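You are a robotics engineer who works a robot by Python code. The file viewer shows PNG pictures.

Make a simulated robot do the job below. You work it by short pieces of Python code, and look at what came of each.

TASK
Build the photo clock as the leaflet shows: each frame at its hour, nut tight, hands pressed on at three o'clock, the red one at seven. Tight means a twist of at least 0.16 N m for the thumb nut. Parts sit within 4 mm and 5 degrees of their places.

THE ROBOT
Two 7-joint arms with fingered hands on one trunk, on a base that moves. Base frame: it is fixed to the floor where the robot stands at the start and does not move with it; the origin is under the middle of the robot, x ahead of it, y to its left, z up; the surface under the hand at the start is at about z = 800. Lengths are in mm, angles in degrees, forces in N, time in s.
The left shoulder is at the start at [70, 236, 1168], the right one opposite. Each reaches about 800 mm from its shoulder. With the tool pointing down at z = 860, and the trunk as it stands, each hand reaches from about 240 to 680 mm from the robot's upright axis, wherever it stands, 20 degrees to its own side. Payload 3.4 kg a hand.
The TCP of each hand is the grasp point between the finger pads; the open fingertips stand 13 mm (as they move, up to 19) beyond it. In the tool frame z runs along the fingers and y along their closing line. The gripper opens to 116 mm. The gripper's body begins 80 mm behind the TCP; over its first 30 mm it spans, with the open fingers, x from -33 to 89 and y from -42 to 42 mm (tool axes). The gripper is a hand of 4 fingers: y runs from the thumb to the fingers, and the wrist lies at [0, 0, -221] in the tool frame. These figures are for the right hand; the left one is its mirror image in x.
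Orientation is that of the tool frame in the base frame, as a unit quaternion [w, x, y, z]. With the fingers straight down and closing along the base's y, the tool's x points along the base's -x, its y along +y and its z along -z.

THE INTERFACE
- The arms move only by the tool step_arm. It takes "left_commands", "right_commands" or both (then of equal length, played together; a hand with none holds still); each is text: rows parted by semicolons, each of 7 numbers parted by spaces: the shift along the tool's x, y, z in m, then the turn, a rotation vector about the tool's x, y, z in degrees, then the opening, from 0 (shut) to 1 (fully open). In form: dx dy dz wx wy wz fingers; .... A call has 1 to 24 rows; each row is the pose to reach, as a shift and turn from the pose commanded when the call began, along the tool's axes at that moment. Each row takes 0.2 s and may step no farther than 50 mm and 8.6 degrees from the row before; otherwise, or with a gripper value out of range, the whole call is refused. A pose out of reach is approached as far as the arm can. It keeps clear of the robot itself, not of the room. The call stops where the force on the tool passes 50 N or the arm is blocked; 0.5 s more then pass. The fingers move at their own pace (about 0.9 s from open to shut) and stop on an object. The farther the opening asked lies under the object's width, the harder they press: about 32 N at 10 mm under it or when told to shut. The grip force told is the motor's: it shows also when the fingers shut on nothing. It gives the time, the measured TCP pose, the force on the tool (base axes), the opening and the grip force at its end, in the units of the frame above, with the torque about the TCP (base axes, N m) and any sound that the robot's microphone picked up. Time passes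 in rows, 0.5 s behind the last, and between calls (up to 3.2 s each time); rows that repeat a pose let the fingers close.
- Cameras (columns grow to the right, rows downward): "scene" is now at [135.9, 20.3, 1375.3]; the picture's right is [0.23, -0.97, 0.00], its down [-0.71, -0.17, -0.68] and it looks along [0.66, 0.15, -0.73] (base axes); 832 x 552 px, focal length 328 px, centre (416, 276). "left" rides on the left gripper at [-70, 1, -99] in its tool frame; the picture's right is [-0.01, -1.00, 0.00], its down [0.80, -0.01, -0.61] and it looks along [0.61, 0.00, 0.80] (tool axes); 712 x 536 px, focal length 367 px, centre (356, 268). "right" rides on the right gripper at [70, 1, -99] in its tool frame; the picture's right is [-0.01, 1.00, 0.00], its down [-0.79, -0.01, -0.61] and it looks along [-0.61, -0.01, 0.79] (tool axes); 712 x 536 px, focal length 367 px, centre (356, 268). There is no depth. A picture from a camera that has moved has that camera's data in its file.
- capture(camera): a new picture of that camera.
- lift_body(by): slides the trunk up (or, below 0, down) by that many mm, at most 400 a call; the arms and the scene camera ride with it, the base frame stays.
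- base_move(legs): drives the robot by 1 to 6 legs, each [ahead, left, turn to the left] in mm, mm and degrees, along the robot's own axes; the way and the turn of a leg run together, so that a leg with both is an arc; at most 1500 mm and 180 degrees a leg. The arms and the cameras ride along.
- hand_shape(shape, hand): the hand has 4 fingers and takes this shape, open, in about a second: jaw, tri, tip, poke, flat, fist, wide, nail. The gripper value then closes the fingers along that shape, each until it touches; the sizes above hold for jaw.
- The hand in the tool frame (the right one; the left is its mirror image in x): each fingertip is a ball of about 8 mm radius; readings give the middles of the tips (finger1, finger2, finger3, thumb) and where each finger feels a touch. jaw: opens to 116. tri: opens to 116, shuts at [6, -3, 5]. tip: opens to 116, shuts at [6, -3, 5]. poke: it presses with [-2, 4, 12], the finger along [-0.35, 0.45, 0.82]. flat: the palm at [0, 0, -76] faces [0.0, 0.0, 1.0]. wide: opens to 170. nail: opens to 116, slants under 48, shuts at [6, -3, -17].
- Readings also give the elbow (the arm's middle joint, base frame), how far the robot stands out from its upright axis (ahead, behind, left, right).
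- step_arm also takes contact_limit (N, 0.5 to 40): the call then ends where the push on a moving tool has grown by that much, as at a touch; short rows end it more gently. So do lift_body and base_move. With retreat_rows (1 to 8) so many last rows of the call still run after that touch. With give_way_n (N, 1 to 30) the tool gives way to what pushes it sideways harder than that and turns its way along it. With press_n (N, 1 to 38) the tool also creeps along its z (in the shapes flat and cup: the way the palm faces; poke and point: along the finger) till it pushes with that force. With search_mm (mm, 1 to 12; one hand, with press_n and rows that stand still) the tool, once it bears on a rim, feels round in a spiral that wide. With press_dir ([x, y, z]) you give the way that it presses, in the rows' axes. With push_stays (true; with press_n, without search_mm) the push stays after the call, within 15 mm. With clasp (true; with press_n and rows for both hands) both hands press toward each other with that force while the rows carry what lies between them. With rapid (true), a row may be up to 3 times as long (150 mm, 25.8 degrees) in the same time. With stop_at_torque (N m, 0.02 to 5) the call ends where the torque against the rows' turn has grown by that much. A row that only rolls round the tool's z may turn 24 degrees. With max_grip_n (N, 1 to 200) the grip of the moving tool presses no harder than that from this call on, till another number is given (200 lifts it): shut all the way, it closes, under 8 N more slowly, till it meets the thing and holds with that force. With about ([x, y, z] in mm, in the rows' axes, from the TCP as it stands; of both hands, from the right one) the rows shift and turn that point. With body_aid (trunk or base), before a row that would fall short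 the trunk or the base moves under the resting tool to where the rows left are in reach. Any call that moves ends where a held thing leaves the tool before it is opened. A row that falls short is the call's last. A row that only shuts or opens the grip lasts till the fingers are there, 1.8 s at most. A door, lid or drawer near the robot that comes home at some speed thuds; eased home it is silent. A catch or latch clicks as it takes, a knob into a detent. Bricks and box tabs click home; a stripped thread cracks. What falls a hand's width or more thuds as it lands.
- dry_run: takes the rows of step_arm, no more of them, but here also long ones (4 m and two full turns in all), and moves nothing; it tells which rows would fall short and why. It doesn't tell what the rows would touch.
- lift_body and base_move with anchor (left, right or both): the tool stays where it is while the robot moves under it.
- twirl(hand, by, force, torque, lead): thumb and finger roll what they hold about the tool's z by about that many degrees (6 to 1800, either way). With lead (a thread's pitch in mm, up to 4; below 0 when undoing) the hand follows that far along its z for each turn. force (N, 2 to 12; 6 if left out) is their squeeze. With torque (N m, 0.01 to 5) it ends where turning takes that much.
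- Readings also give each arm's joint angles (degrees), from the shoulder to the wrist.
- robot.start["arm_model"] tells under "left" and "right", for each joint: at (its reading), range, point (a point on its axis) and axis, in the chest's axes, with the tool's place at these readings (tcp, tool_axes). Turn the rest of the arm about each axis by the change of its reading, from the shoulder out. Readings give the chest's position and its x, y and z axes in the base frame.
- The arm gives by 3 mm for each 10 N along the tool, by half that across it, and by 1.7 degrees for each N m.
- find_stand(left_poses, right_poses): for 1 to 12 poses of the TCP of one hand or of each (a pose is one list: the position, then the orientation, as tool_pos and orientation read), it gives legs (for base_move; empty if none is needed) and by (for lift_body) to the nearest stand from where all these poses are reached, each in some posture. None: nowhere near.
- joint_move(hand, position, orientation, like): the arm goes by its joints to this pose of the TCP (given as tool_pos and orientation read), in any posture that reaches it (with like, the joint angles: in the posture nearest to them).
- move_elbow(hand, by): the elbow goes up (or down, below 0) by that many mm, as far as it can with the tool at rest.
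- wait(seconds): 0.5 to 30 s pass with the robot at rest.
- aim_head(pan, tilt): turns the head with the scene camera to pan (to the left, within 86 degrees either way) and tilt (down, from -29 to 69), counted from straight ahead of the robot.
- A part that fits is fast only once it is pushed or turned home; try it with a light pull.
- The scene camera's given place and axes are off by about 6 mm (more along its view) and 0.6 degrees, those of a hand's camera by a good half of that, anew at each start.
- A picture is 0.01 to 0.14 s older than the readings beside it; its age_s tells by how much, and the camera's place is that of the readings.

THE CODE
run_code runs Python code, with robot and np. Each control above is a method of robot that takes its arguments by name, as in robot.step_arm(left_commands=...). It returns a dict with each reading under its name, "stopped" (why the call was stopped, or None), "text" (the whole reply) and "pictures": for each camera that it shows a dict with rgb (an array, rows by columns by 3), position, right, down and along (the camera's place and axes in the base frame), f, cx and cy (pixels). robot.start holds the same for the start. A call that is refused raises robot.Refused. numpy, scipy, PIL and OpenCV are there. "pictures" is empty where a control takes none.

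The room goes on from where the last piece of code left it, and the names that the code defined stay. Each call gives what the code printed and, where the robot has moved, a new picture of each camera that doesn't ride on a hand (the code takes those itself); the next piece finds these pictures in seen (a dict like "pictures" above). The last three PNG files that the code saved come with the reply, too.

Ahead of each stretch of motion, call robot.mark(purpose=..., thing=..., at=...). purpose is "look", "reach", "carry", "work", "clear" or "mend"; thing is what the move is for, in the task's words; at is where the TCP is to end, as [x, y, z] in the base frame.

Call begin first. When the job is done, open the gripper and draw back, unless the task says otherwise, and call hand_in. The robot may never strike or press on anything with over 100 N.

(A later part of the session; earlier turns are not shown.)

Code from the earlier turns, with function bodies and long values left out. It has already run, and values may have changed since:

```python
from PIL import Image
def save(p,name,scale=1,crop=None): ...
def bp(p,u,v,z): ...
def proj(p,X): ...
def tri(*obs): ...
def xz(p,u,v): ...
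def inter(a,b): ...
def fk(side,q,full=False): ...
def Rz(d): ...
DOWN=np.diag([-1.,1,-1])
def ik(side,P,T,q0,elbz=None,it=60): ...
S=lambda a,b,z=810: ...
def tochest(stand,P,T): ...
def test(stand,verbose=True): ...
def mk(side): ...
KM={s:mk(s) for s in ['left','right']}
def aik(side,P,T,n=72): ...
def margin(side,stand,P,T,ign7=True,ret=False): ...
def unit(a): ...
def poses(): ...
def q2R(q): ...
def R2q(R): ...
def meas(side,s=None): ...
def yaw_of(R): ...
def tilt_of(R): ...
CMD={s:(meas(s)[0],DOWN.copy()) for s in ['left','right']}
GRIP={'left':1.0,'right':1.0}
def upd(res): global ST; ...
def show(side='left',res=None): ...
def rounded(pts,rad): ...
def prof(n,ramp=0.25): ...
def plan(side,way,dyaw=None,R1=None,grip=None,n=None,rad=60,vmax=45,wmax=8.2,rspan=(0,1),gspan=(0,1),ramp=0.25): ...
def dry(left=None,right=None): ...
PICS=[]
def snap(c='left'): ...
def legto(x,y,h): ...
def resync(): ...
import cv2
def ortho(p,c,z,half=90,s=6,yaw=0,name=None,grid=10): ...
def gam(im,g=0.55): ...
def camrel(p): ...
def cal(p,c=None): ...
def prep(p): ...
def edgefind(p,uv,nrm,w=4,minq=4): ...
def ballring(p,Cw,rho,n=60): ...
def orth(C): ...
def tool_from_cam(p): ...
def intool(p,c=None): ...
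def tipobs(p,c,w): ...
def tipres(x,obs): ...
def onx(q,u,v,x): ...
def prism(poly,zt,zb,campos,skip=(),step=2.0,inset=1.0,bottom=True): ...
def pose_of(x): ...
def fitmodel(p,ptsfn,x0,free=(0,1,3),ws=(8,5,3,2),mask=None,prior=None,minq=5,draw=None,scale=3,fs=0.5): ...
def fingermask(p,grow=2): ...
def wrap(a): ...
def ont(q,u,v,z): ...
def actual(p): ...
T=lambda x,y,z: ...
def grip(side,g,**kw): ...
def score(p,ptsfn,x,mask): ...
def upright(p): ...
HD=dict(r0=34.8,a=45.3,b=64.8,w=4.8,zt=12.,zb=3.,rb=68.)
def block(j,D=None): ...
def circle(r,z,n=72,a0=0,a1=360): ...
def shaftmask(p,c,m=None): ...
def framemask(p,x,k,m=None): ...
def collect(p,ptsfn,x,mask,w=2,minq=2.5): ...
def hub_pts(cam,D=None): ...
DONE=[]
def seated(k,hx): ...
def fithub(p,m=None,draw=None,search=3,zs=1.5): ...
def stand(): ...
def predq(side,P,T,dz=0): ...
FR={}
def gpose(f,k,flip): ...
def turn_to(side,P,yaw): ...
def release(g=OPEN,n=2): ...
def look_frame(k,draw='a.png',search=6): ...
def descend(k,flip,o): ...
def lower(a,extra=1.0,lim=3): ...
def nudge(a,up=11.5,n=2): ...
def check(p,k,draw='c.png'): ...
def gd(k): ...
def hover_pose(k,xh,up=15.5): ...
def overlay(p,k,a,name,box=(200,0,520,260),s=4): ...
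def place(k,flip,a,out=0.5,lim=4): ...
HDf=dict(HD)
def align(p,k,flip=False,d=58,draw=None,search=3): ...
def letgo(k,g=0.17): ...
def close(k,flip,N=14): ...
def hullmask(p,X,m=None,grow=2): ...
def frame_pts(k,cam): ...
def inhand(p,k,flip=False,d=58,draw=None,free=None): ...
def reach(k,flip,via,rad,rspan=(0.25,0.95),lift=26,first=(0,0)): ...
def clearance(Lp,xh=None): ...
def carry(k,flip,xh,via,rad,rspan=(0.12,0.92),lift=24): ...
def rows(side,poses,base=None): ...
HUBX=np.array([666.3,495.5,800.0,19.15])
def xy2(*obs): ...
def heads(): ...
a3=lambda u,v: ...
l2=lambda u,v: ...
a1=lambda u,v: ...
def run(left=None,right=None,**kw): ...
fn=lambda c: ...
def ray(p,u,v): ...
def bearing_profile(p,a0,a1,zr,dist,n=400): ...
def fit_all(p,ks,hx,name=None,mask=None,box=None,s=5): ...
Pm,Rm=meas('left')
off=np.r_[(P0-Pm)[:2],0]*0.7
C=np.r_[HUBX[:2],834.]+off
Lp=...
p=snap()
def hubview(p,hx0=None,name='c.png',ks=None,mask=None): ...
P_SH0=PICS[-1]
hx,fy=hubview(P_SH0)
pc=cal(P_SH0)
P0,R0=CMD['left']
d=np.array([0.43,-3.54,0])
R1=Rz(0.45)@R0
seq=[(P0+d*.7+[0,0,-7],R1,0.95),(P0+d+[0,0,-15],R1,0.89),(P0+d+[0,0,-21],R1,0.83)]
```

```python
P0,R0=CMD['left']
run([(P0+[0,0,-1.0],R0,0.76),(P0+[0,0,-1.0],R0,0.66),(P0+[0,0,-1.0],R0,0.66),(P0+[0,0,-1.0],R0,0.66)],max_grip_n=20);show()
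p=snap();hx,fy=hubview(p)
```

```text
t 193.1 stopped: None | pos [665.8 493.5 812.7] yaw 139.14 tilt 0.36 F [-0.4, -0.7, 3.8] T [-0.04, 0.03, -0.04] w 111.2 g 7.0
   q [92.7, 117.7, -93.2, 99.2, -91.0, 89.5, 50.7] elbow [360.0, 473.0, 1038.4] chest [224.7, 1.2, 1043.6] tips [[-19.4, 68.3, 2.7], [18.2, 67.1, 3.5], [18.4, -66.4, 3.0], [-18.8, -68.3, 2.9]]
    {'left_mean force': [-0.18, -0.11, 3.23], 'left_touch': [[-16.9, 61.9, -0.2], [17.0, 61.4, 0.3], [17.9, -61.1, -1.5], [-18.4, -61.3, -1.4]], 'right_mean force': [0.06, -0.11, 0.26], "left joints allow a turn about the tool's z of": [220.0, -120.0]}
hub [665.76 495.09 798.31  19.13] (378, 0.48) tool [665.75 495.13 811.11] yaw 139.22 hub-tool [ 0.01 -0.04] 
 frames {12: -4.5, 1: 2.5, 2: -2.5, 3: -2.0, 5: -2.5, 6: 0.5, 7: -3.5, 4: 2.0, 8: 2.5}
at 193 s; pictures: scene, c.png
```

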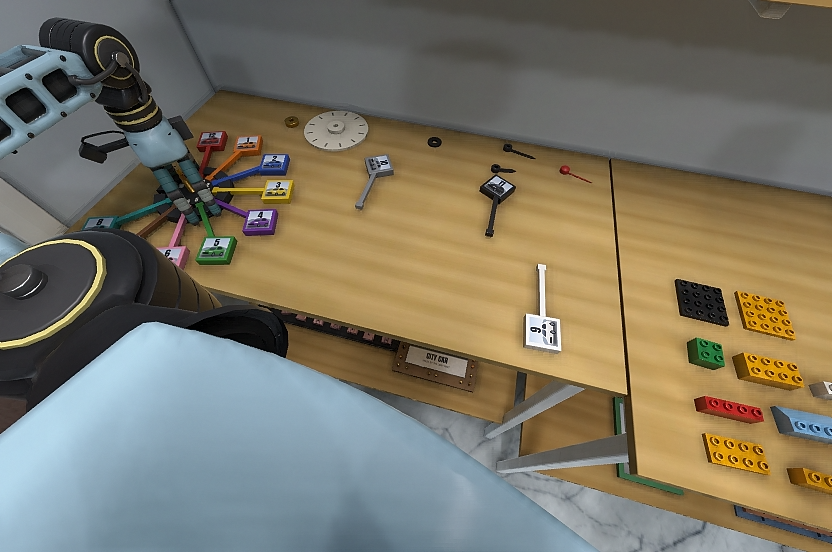

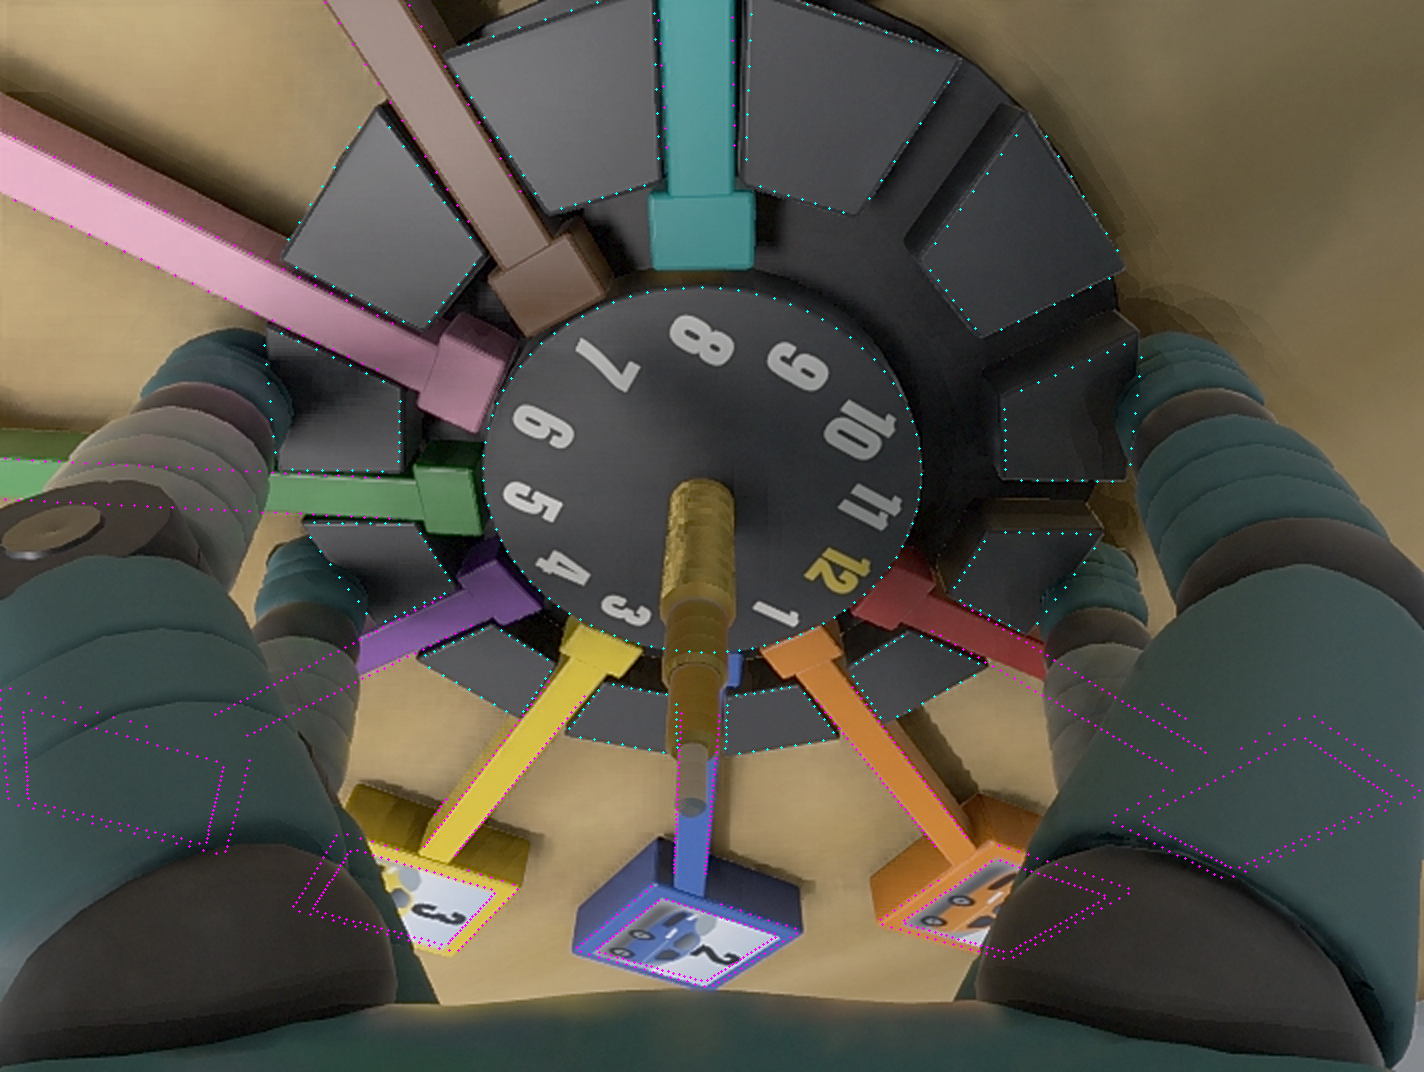

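```python
P0,R0=CMD['left'];g=0.56
robot.mark(purpose="work",thing="hub: slide clear of the wall",at=[665.,478.,812.])
Q=P0+[0,0,0.8];D=np.array([-1,-17.,0])
seq=[(Q,R0,g),(Q,R0,g)]+[(Q+D*s,Rz(a_)@R0,g) for s,a_ in ((.12,0),(.38,0),(.66,0),(.9,0.3),(1,1.3),(1,2.8),(1,4.4),(1,5.6))]
run(seq);show()
p=snap();hx,fy=hubview(p,HUBX+[-1,-16.5,0,4.5],ks=[1,2,3,6,7,8])
```

```text
t 195.6 stopped: None | pos [665.1 476.6 812.9] yaw 144.00 tilt 0.36 F [-1.6, 5.1, 4.2] T [-0.03, 0.03, -0.51] w 111.3 g 19.9
   q [94.8, 118.1, -94.6, 102.6, -92.1, 90.3, 58.3] elbow [360.0, 476.8, 1032.7] chest [224.4, 1.7, 1047.1] tips [[-19.6, 67.2, 3.6], [19.3, 65.4, 4.4], [19.4, -66.7, 4.0], [-18.8, -68.3, 2.9]]
    {'left_touch': [[-16.6, 61.0, 0.7], [16.9, 61.3, 0.8], [17.0, -61.7, 0.3], [-17.7, -61.5, 0.7]], "left joints allow a turn about the tool's z of": [230.0, -110.0]}
hub [664.86 479.38 799.63  23.43] (383, 0.45) tool [664.81 478.68 813.49] yaw 143.85 hub-tool [0.05 0.7 ] 
 frames {1: -1.0, 2: -2.5, 3: -2.0, 6: -3.5, 7: -4.0, 8: -3.0}
at 196 s; pictures: scene, c.png
```

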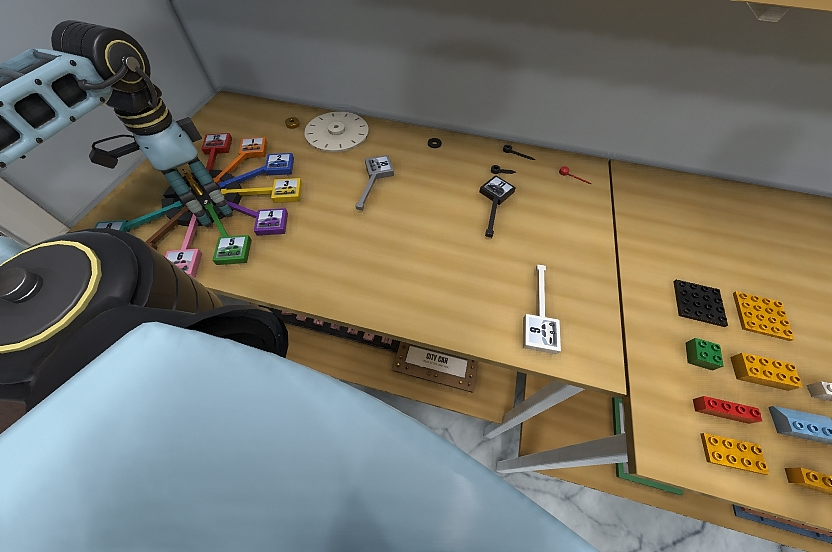

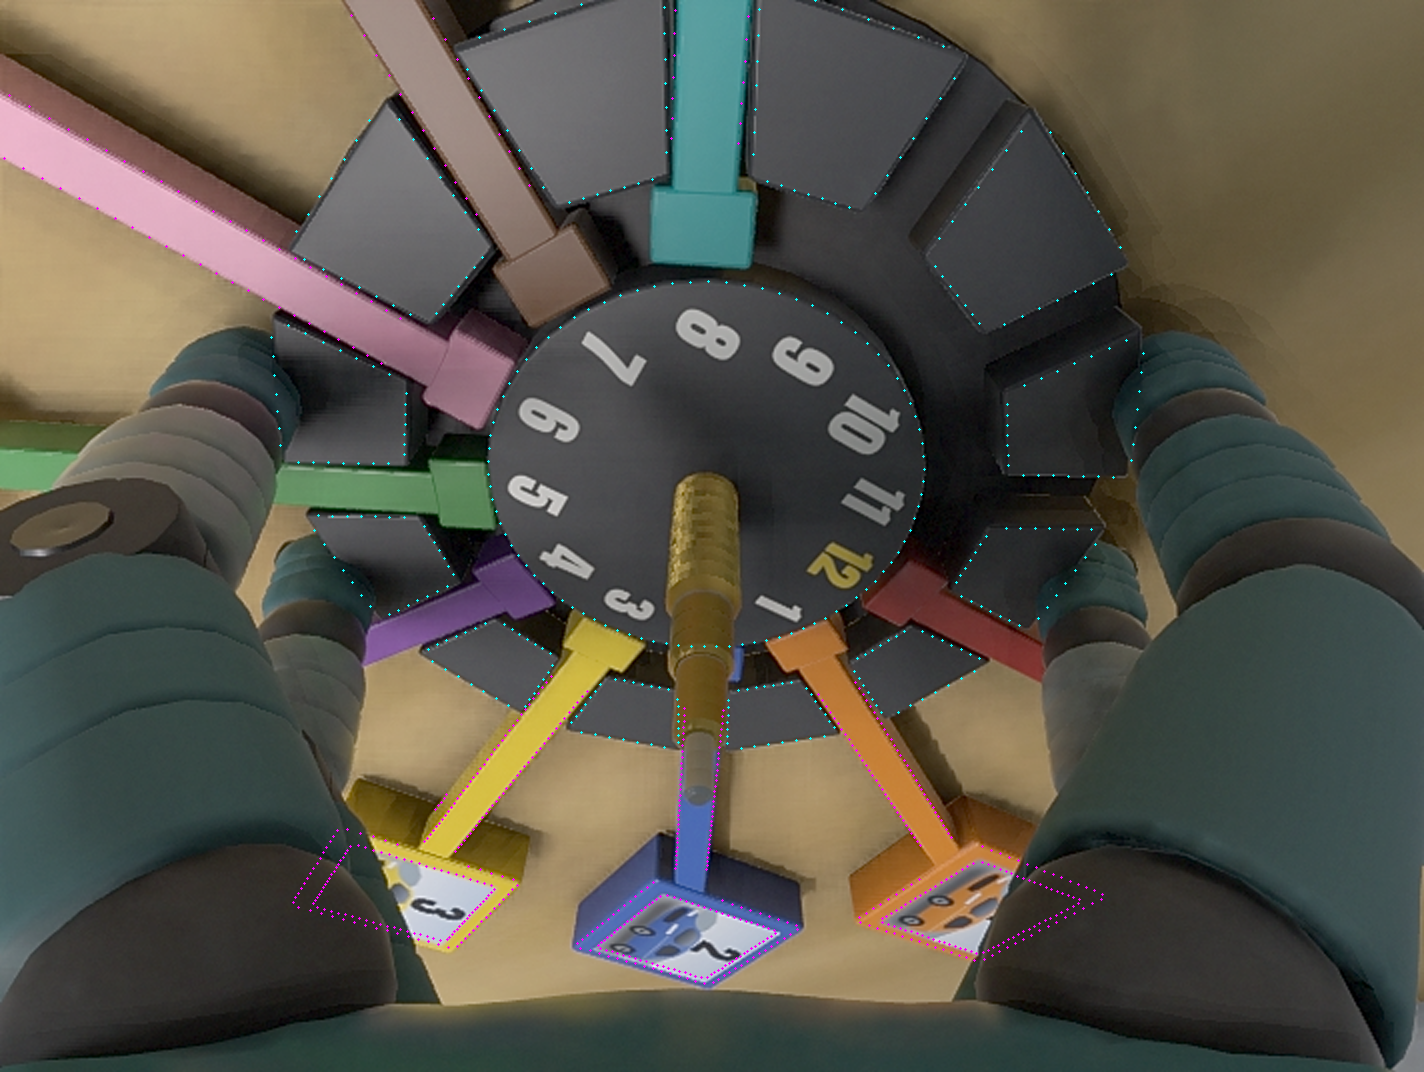

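```python
ps=snap('scene');prep(ps)
def scene_frames(ps,hx,ks,name='a.png',box=(130,110,330,290),s=6):
    """head centres from the scene picture; yaw of each against the hub"""
    prep(ps);pc=cal(ps);out={};cs={}
    im=cv2.resize(gam(ps['rgb'],.75),None,fx=s,fy=s,interpolation=cv2.INTER_CUBIC)
    def fnk(k):
        def fn(c):
            X,T=frame_pts(k,c);m=(X[:,0]>84)&(X[:,2]>12);return X[m],T[m]
        return fn
    for k in ks:
        s0=seated(k,hx);fn=fnk(k)
        sc,i,j=max((score(pc,fn,[s0[0]+i,s0[1]+j,800,s0[3]],None),i,j) for i in np.arange(-9,9.1,.5) for j in np.arange(-9,9.1,.5))
        cs[k]=np.array([i,j]);t,R=pose_of(np.r_[s0[0]+i,s0[1]+j,800,s0[3],0,0])
        for u,v in proj(pc,fn(R.T@(pc['position']-t))[0]@R.T+t): cv2.circle(im,(int(u*s),int(v*s)),1,(255,0,255),-1)
    # the common offset is taken from the radial parts
    A=np.array([unit(hx[3]-30*k) for k in ks]);c=np.linalg.lstsq(A,np.array([cs[k]@unit(hx[3]-30*k) for k in ks]),rcond=None)[0]
    for k in ks: out[k]=(round(float((cs[k]-c)@unit(hx[3]-30*k)),1),round(float((cs[k]-c)@unit(hx[3]-30*k+90)),1))
    Image.fromarray(im[box[1]*s:box[3]*s,box[0]*s:box[2]*s]).save(name);print('offset',c,'(radial, side) mm',out);return out
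scene_frames(ps,np.r_[hx[:2],800,hx[3]],[12,1,2,3,4,5,6])
```

```text
offset [2.46 3.08] (radial, side) mm {12: (-2.0, -4.7), 1: (-2.7, -6.4), 2: (-0.6, -6.7), 3: (1.1, -6.4), 4: (1.1, -4.4), 5: (-0.4, -2.7), 6: (-4.9, -1.1)}
at 196 s; pictures: a.png
```

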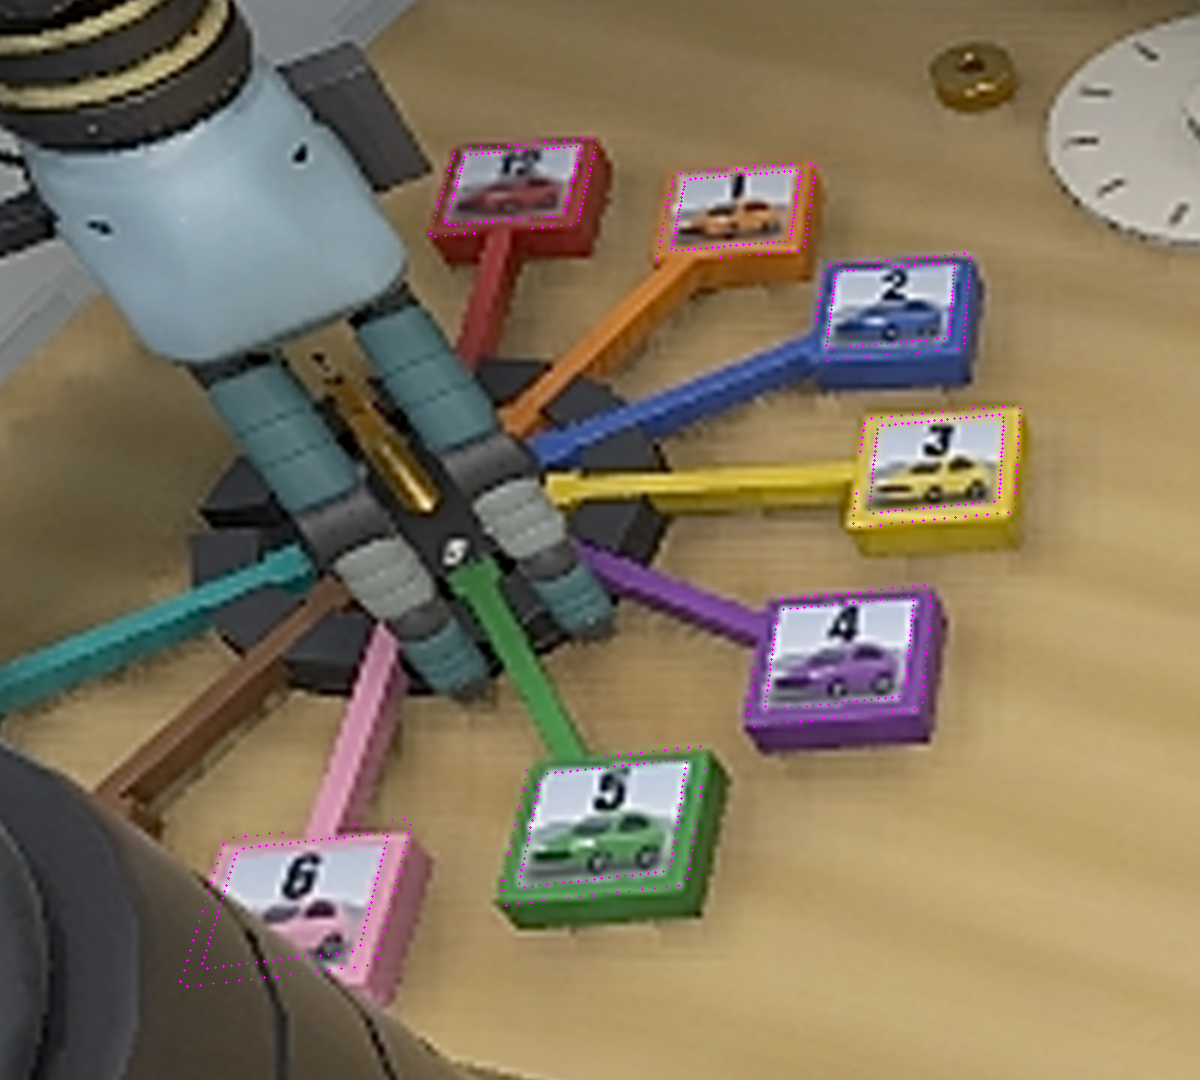

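```python
P0,R0=CMD['left'];g=GRIP['left']
robot.mark(purpose="work",thing="hub: centre the frames in their slots",at=[665.,478.,812.])
seq=[(P0+[-.2,0.8,0],Rz(a_)@R0,g) for a_ in (1.0,1.8,1.8,0.6,-0.8,-1.7,-2.1)]
run(seq);show()
p=snap();hx,fy=hubview(p,np.r_[hx[:2],800,23.2],ks=[1,2,3,6,7,8])
ps=snap('scene');scene_frames(ps,np.r_[hx[:2],800,hx[3]],[12,1,2,3,4,5])
```

```text
t 197.2 stopped: None | pos [665.2 476.2 813.1] yaw 144.11 tilt 0.23 F [1.2, 0.9, 3.8] T [-0.05, 0.01, 0.55] w 111.2 g 20.2
   q [94.4, 118.2, -94.4, 102.7, -91.9, 90.0, 58.6] elbow [359.7, 473.4, 1035.9] chest [224.9, 1.9, 1046.1] tips [[-19.6, 67.2, 3.6], [19.3, 65.4, 4.4], [19.4, -66.7, 4.0], [-20.2, -67.0, 3.0]]
    {'left_touch': [[-17.3, 61.8, 1.1], [16.8, 60.9, 0.8], [17.1, -61.6, -0.3], [-17.9, -61.8, -0.2]], "left joints allow a turn about the tool's z of": [230.0, -110.0]}
hub [665.13 480.13 799.47  24.47] (367, 0.46) tool [665.06 479.63 813.42] yaw 144.20 hub-tool [0.07 0.51] 
 frames {1: -2.5, 2: -1.5, 3: -1.0, 6: -2.5, 7: -4.0, 8: -1.5}
offset [0.49 0.93] (radial, side) mm {12: (-0.8, -6.7), 1: (-1.3, -7.6), 2: (0.7, -4.4), 3: (1.0, -3.7), 4: (0.0, -1.0), 5: (-1.9, -0.1)}
at 197 s; pictures: scene, c.png, a.png
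```

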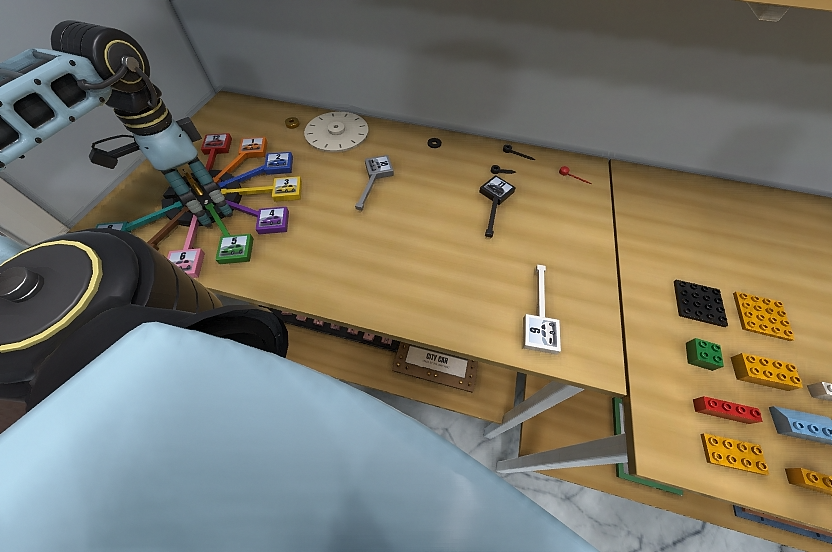

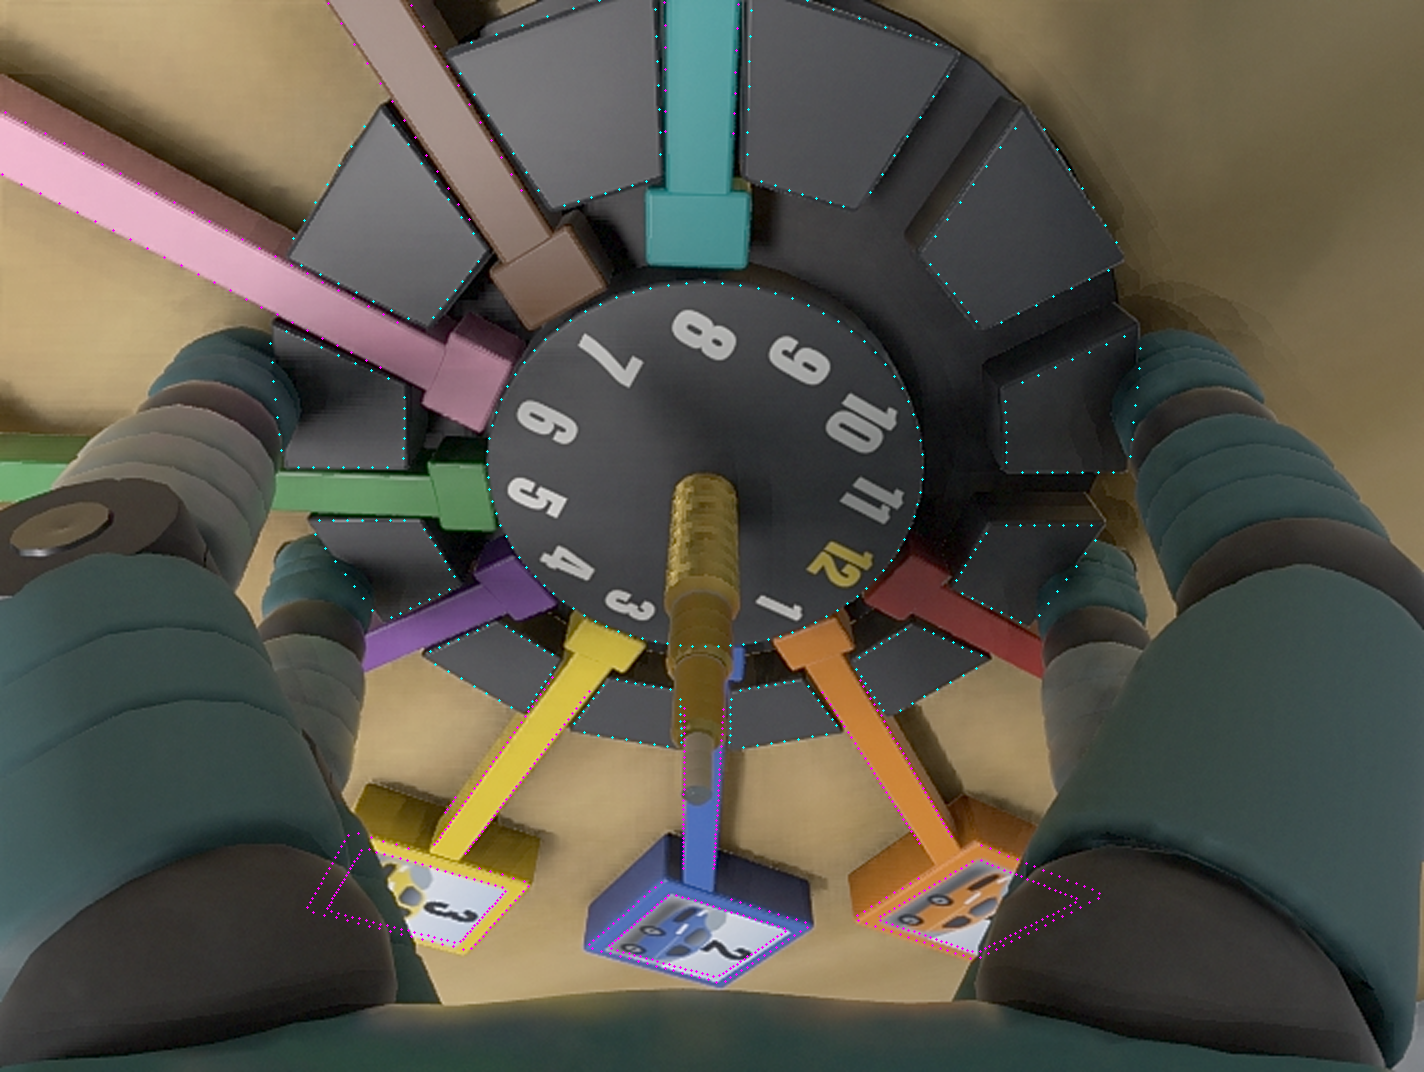

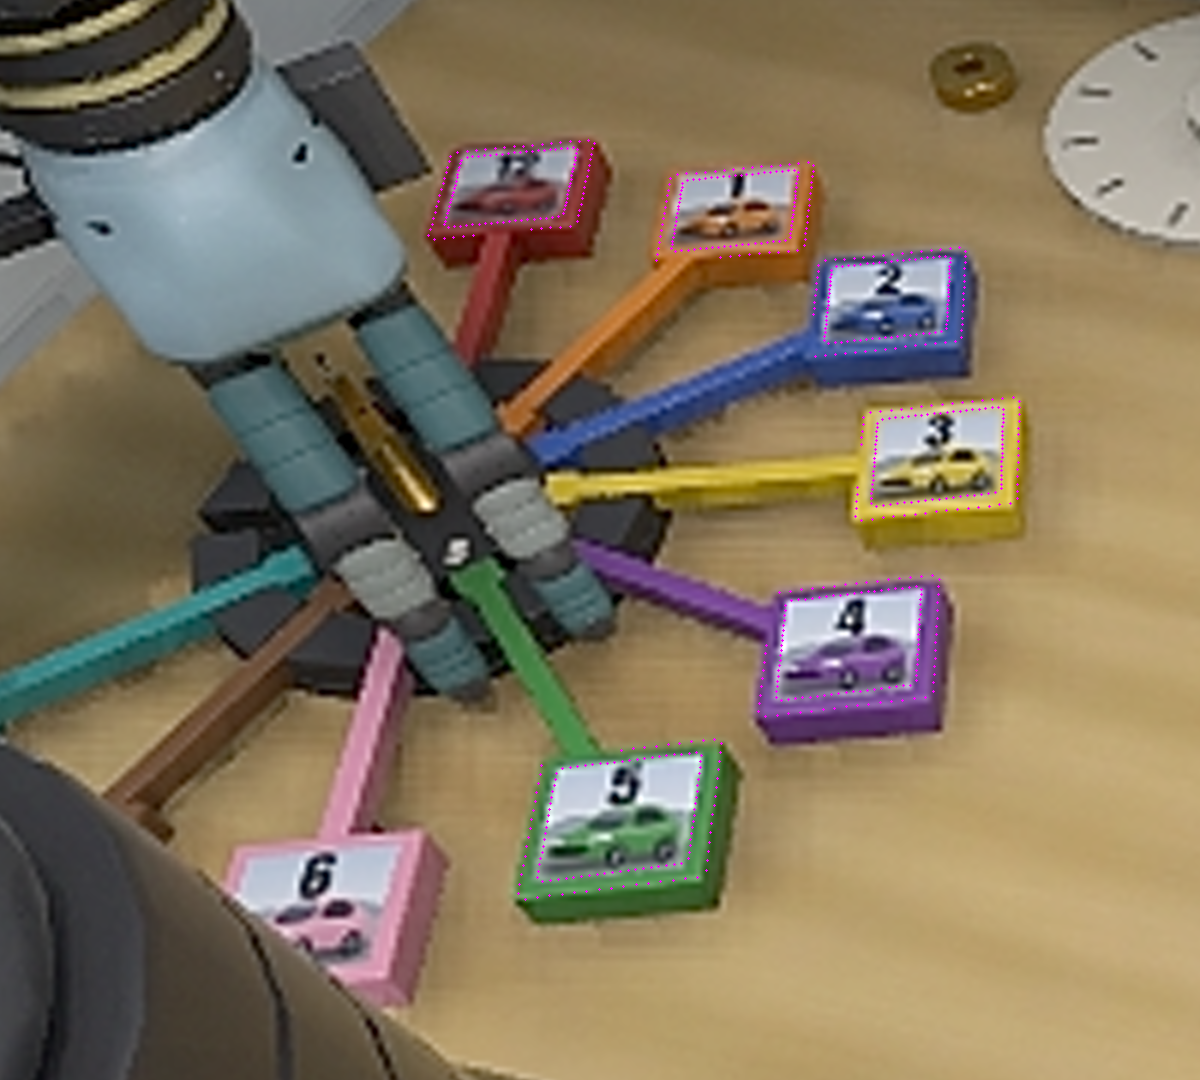

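```python
P0,R0=CMD['left'];g=GRIP['left']
run([(P0,Rz(a_)@R0,g) for a_ in (-0.7,-1.3)]);show()
p=snap();hx,fy=hubview(p,np.r_[hx[:2],800,23.2],ks=[1,2,3,6,7,8])
ps=snap('scene');scene_frames(ps,np.r_[hx[:2],800,hx[3]],[12,1,2,3,4,5])
```

```text
t 198.2 stopped: None | pos [665.4 476.5 813.1] yaw 142.66 tilt 0.11 F [1.2, 0.6, 4.0] T [0.06, -0.02, 0.55] w 111.2 g 19.8
   q [94.2, 118.3, -94.3, 102.8, -91.9, 89.9, 57.2] elbow [357.0, 473.5, 1034.9] chest [224.9, 2.0, 1046.2] tips [[-19.1, 66.7, 2.7], [18.6, 66.9, 4.2], [19.4, -66.7, 4.0], [-19.0, -66.3, 2.7]]
    {'left_touch': [[-17.6, 62.2, 1.2], [17.1, 60.7, 0.8], [16.8, -61.6, 0.6], [-18.6, -61.7, 1.2]], "left joints allow a turn about the tool's z of": [220.0, -110.0]}
hub [662.32 479.19 799.02  22.7 ] (302, 0.58) tool [663.72 478.62 812.15] yaw 142.61 hub-tool [-1.4   0.56] 
 frames {1: 0.5, 2: 1.0, 3: 1.5, 6: 1.0, 7: 0.0, 8: 0.5}
offset [3.42 1.94] (radial, side) mm {12: (-0.7, -1.8), 1: (-1.1, -2.6), 2: (0.4, 0.4), 3: (1.3, 0.6), 4: (-0.5, 3.5), 5: (-1.3, 4.1)}
at 198 s; pictures: scene, c.png, a.png
```

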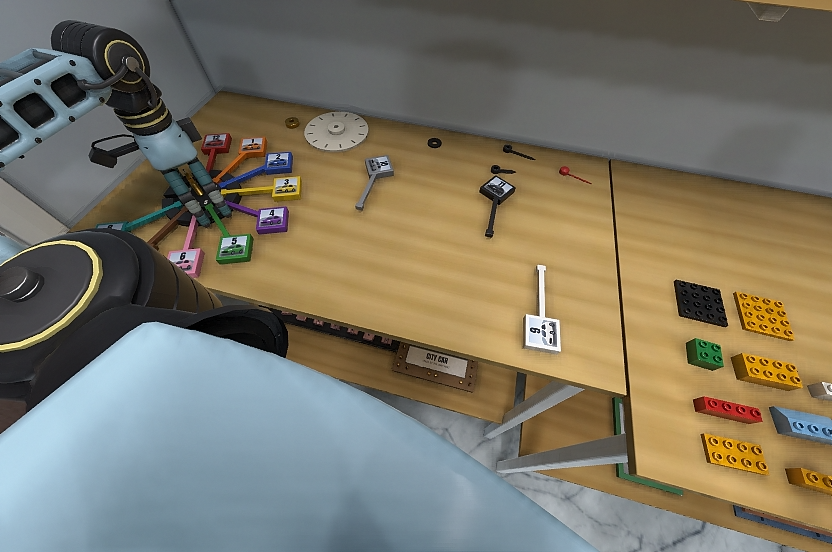

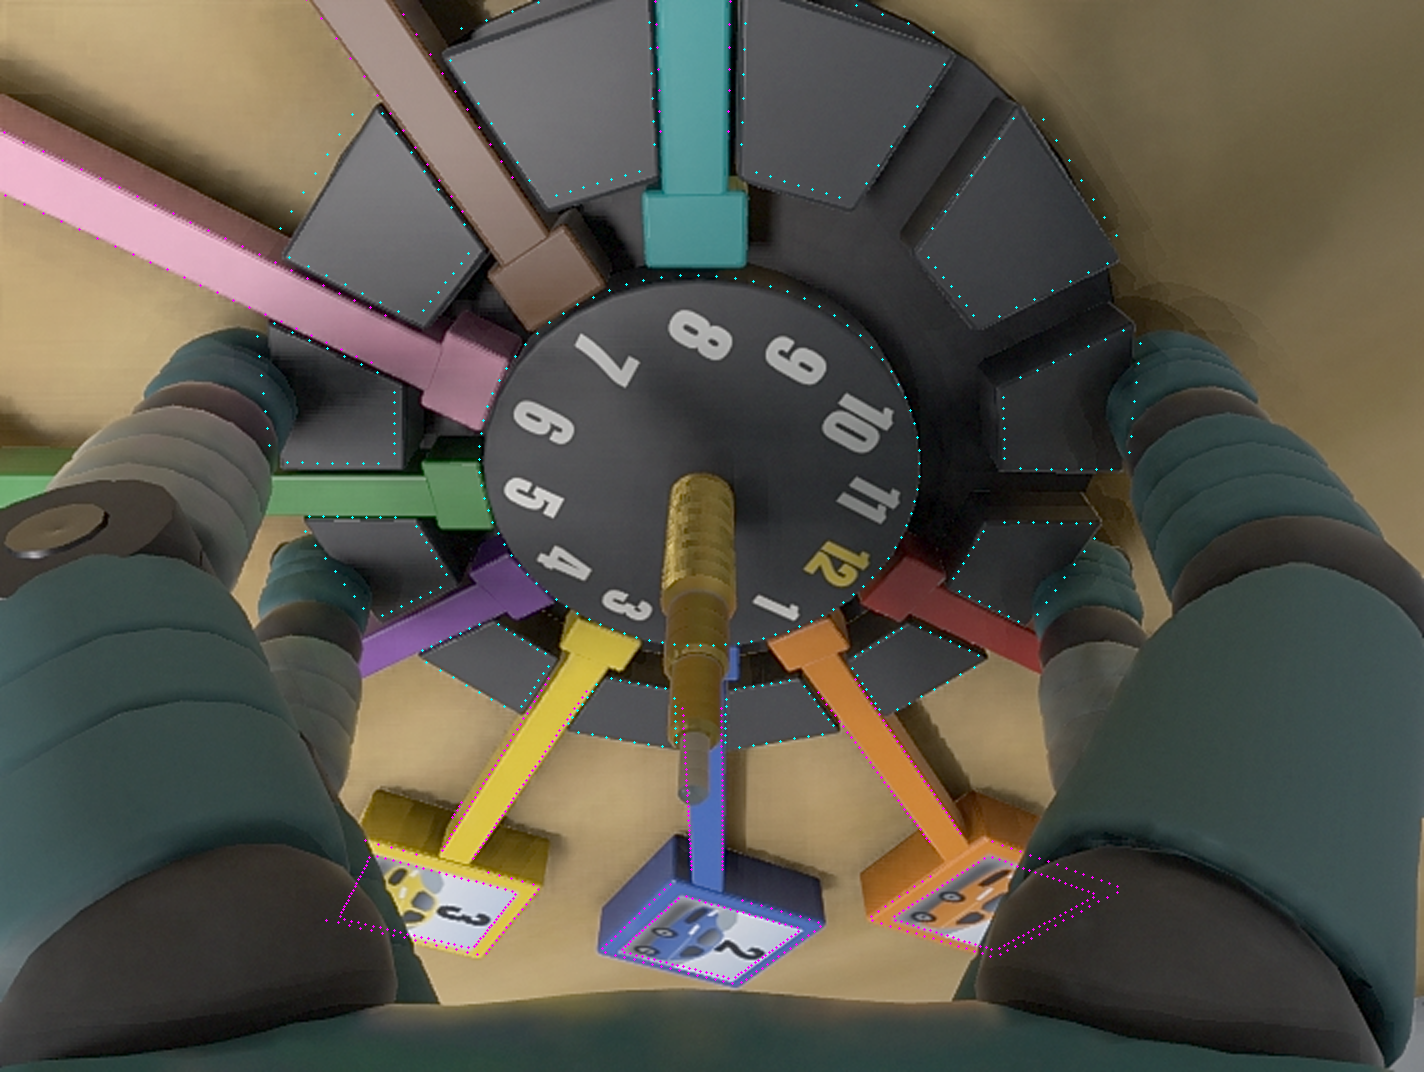

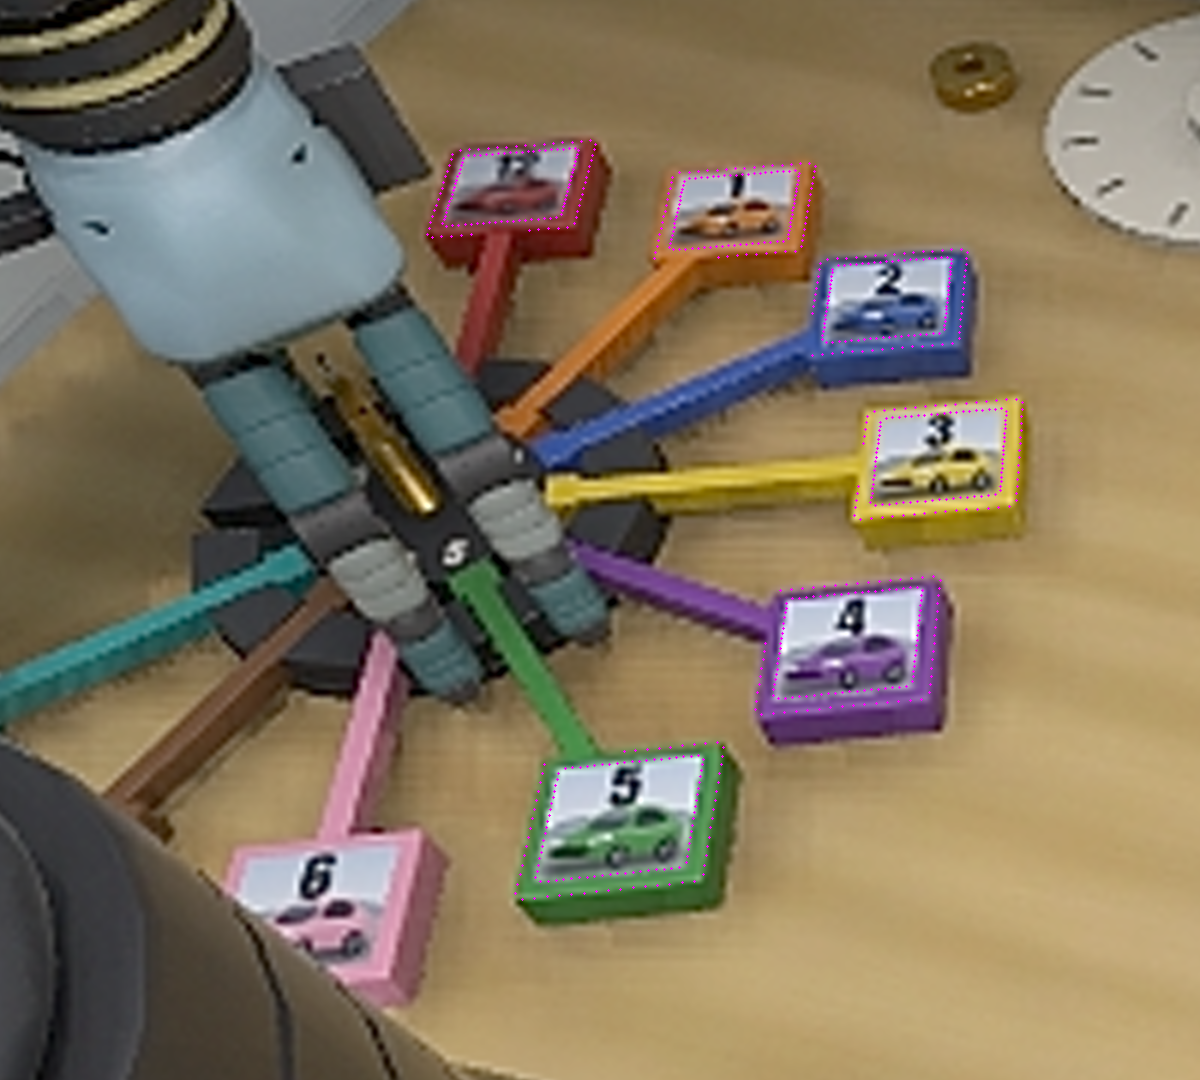

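```python
P0,R0=CMD['left'];R1=Rz(1.3)@R0
robot.mark(purpose="clear",thing="hub",at=[665.,478.,836.])
run([(P0+[0,0,0.5],R1,0.70),(P0+[0,0,1],R1,0.80),(P0+[0,0,4],R1,0.84),(P0+[0,0,16],R1,0.84),(P0+[0,0,25],R1,0.80)]);show()
p=snap();hx,fy=hubview(p,np.r_[665,479.4,800,23.0]);P_SH1=p
HUBX=np.array([hx[0],hx[1],800,hx[3]])
s=seated(9,HUBX)
for flip in (True,False):
    g,yw=gpose(FR[9],9,flip);g2,yw2=gpose(s,9,flip)
    print('flip',flip,predq('left',g,Rz(yw)@DOWN,-20),g2,yw2,predq('left',g2,Rz(yw2)@DOWN,-20))
print(KM['left']['rng'])
```

```text
t 201.1 stopped: None | pos [666.1 476.6 835.7] yaw 142.91 tilt 0.00 F [0.2, 0.6, 0.4] T [0.01, 0.01, 0.0] w 138.0 g 0.0
   q [93.9, 117.9, -90.1, 102.8, -90.9, 93.7, 57.8] elbow [360.3, 473.7, 1040.7] chest [225.2, 2.3, 1046.1] tips [[-18.9, 76.4, -0.5], [19.0, 75.9, -1.3], [19.0, -75.1, -0.8], [-18.8, -75.6, -0.8]]
    {"left joints allow a turn about the tool's z of": [230.0, -110.0]}
hub [665.66 480.4  798.57  22.98] (376, 0.42) tool [666.78 479.64 835.98] yaw 143.03 hub-tool [-1.12  0.75] 
 frames {12: 0.5, 1: 0.5, 2: 0.5, 3: 1.0, 5: 1.5, 6: 0.0, 7: -0.5, 4: 0.5, 8: 2.0}
flip True (array([ 84,  21, -86, 104, -95,  93,  16]), array([ 642,  177, 1023])) [628.26 568.6  814.  ] -67.02091645423693 (array([  98,  123,  -95,   89,  -94,   92, -170]), array([ 337,  471, 1027]))
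flip False (array([  84,   21,  -86,  104,  -95,   93, -164]), array([ 642,  177, 1023])) [628.26 568.6  814.  ] -247.02091645423693 (array([ 98, 123, -95,  89, -94,  92,  10]), array([ 337,  471, 1027]))
[[ -66.  170.]
 [ -23.  147.]
 [-147.  147.]
 [   2.  144.]
 [-164.  164.]
 [-115.  115.]
 [-172.  172.]]
at 201 s; pictures: scene, c.png
```

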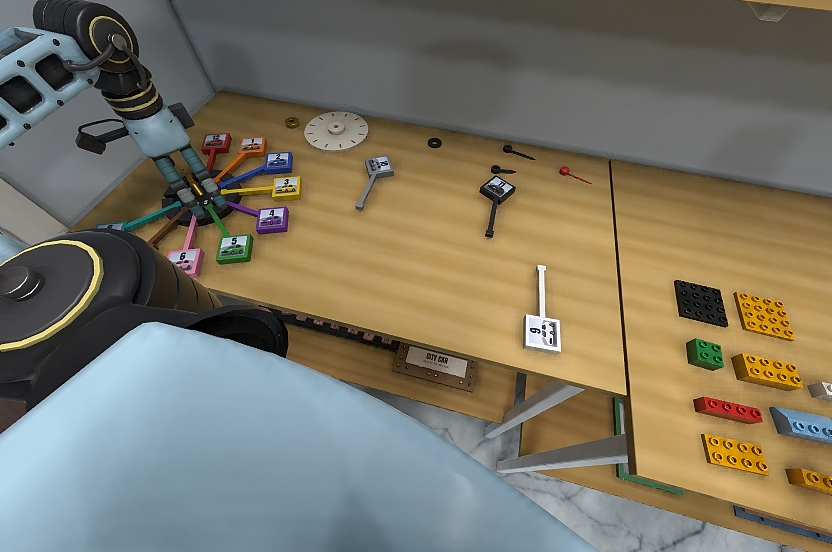

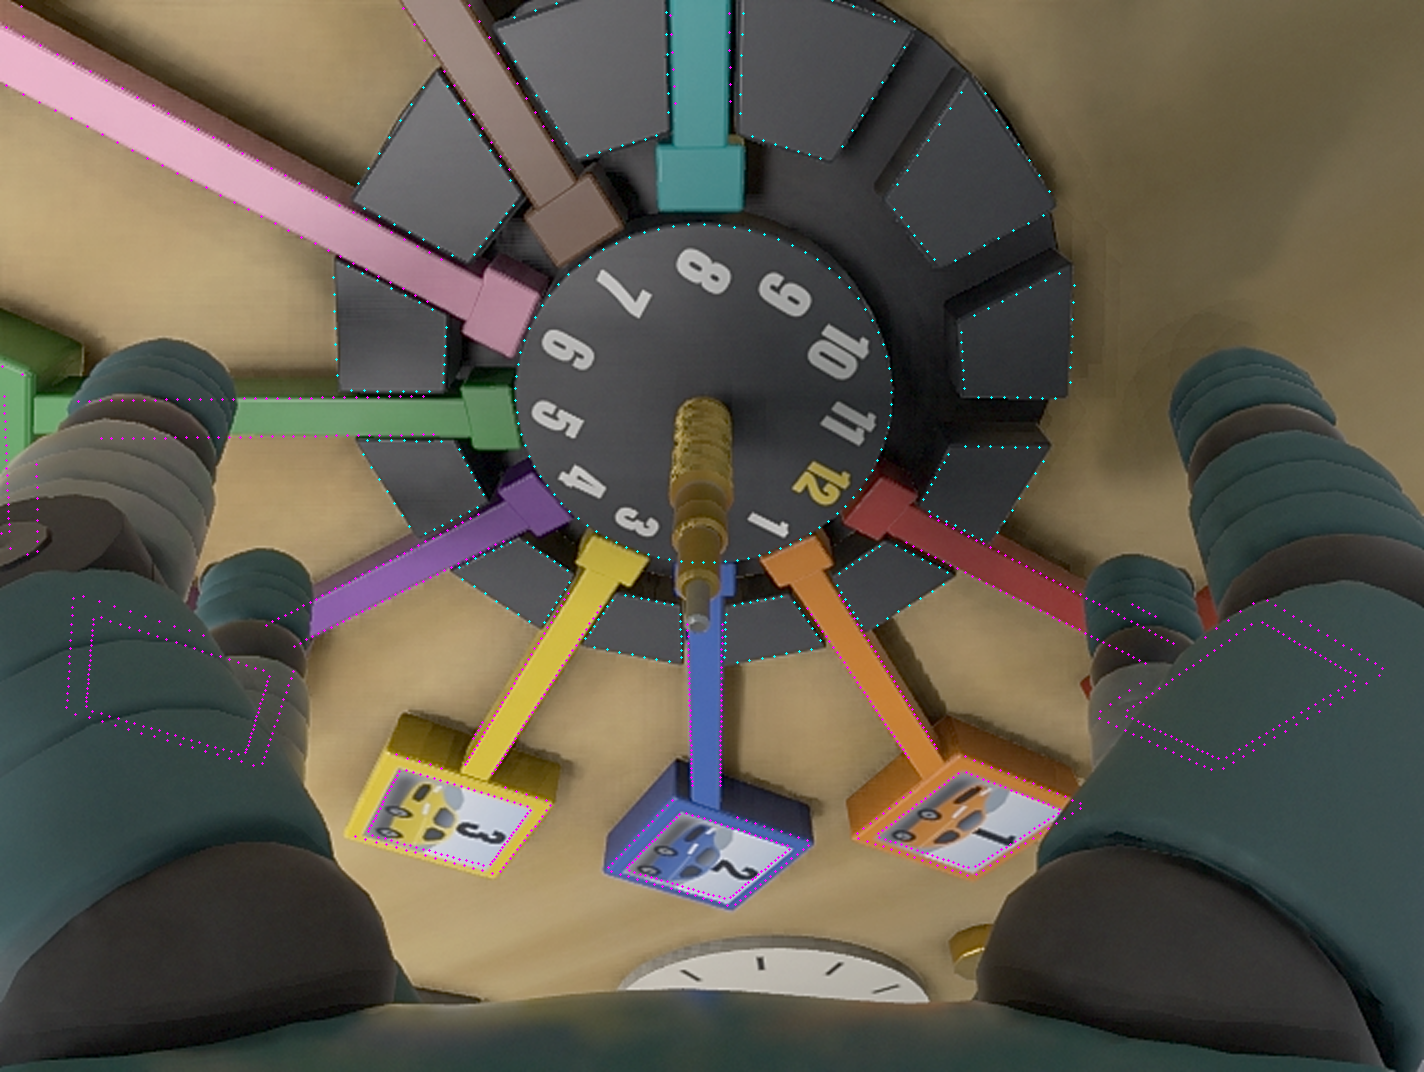

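```python
HUBX=np.array([665.4,479.8,800,23.0]);s=seated(9,HUBX);g2,yw2=gpose(s,9,True)
P0,R0=CMD['left']
for ex in (0,-1,-2,-3,-5):
    dy=-67+ex-yaw_of(R0)
    Lp=plan('left',[[g2[0],g2[1],830],g2],dyaw=dy,n=24)
    print(ex,round(dy),dry(Lp)[:330].replace('\n',' | '))
```

```text
0 -210 every row is in reach | left fingertips at the last pose, as now bent (base frame): [[704.0, 583.0, 814.0], [689.0, 618.0, 814.0], [550.0, 558.0, 814.0], [564.0, 523.0, 814.0]]
-1 -211 every row is in reach | left fingertips at the last pose, as now bent (base frame): [[704.0, 581.0, 814.0], [689.0, 616.0, 814.0], [550.0, 559.0, 814.0], [563.0, 524.0, 814.0]]
-2 -212 every row is in reach | left fingertips at the last pose, as now bent (base frame): [[704.0, 580.0, 814.0], [690.0, 615.0, 814.0], [549.0, 561.0, 814.0], [562.0, 525.0, 814.0]]
-3 -213 every row is in reach | left fingertips at the last pose, as now bent (base frame): [[704.0, 579.0, 814.0], [691.0, 614.0, 814.0], [549.0, 562.0, 814.0], [561.0, 526.0, 814.0]]
-5 -215 every row is in reach | left fingertips at the last pose, as now bent (base frame): [[704.0, 576.0, 814.0], [692.0, 612.0, 814.0], [549.0, 565.0, 814.0], [560.0, 528.0, 814.0]]
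at 201 s; pictures: scene
```

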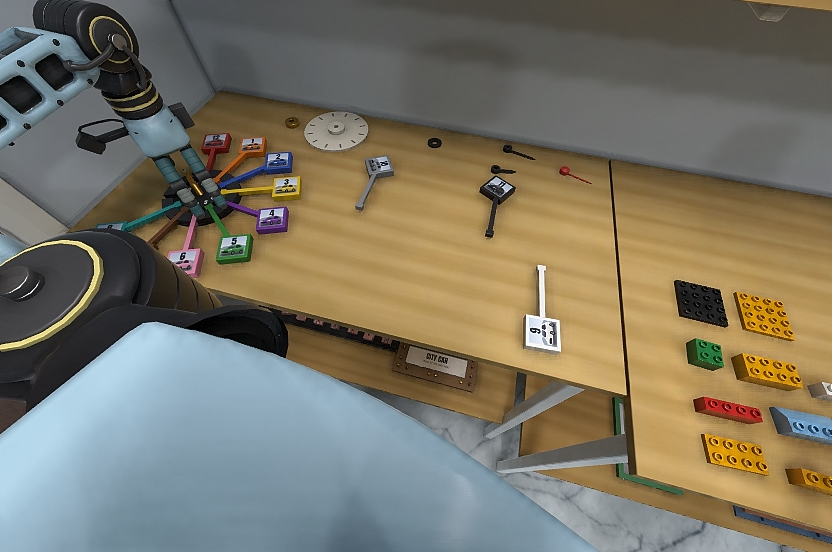

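```python
robot.mark(purpose="reach",thing="frame 9",at=[608.6,-126.6,814.])
res=upd(robot.hand_shape(shape='jaw',hand='left'));GRIP['left']=1.0
o=reach(9,True,lambda g:[(700,200,848),(g[0]+16,g[1]+45,842)],40,rspan=(0.12,0.95),lift=10,first=(48,-36))
```

```text
turn -138.7 23 every row is in reach
t 208.0 stopped: None | pos [ 608.7 -123.3  829.5] yaw 4.24 tilt 0.16 F [-0.1, -1.5, -0.6] T [0.01, 0.04, 0.02] w 20.1 g 0.1
   q [91.9, 22.1, -90.6, 104.6, -88.5, 89.7, 16.8] elbow [646.2, 181.6, 1052.3] chest [226.9, 0.1, 1045.2] tips [[-19.3, 17.9, 3.8], [18.6, 18.3, 3.5], [18.2, -18.4, 4.3], [-19.4, -18.0, 4.5]]
    {"left joints allow a turn about the tool's z of": [180.0, -160.0]}
frame 9 [ 670.46 -123.39  800.72 -175.95] (200, 0.22) moved [ 1.97 -0.99  0.72  0.07] tool [ 608.65 -123.98  828.71] yaw 4.33 cmd [ 608.63 -126.56  831.  ]
at 208 s; pictures: scene, a.png
```

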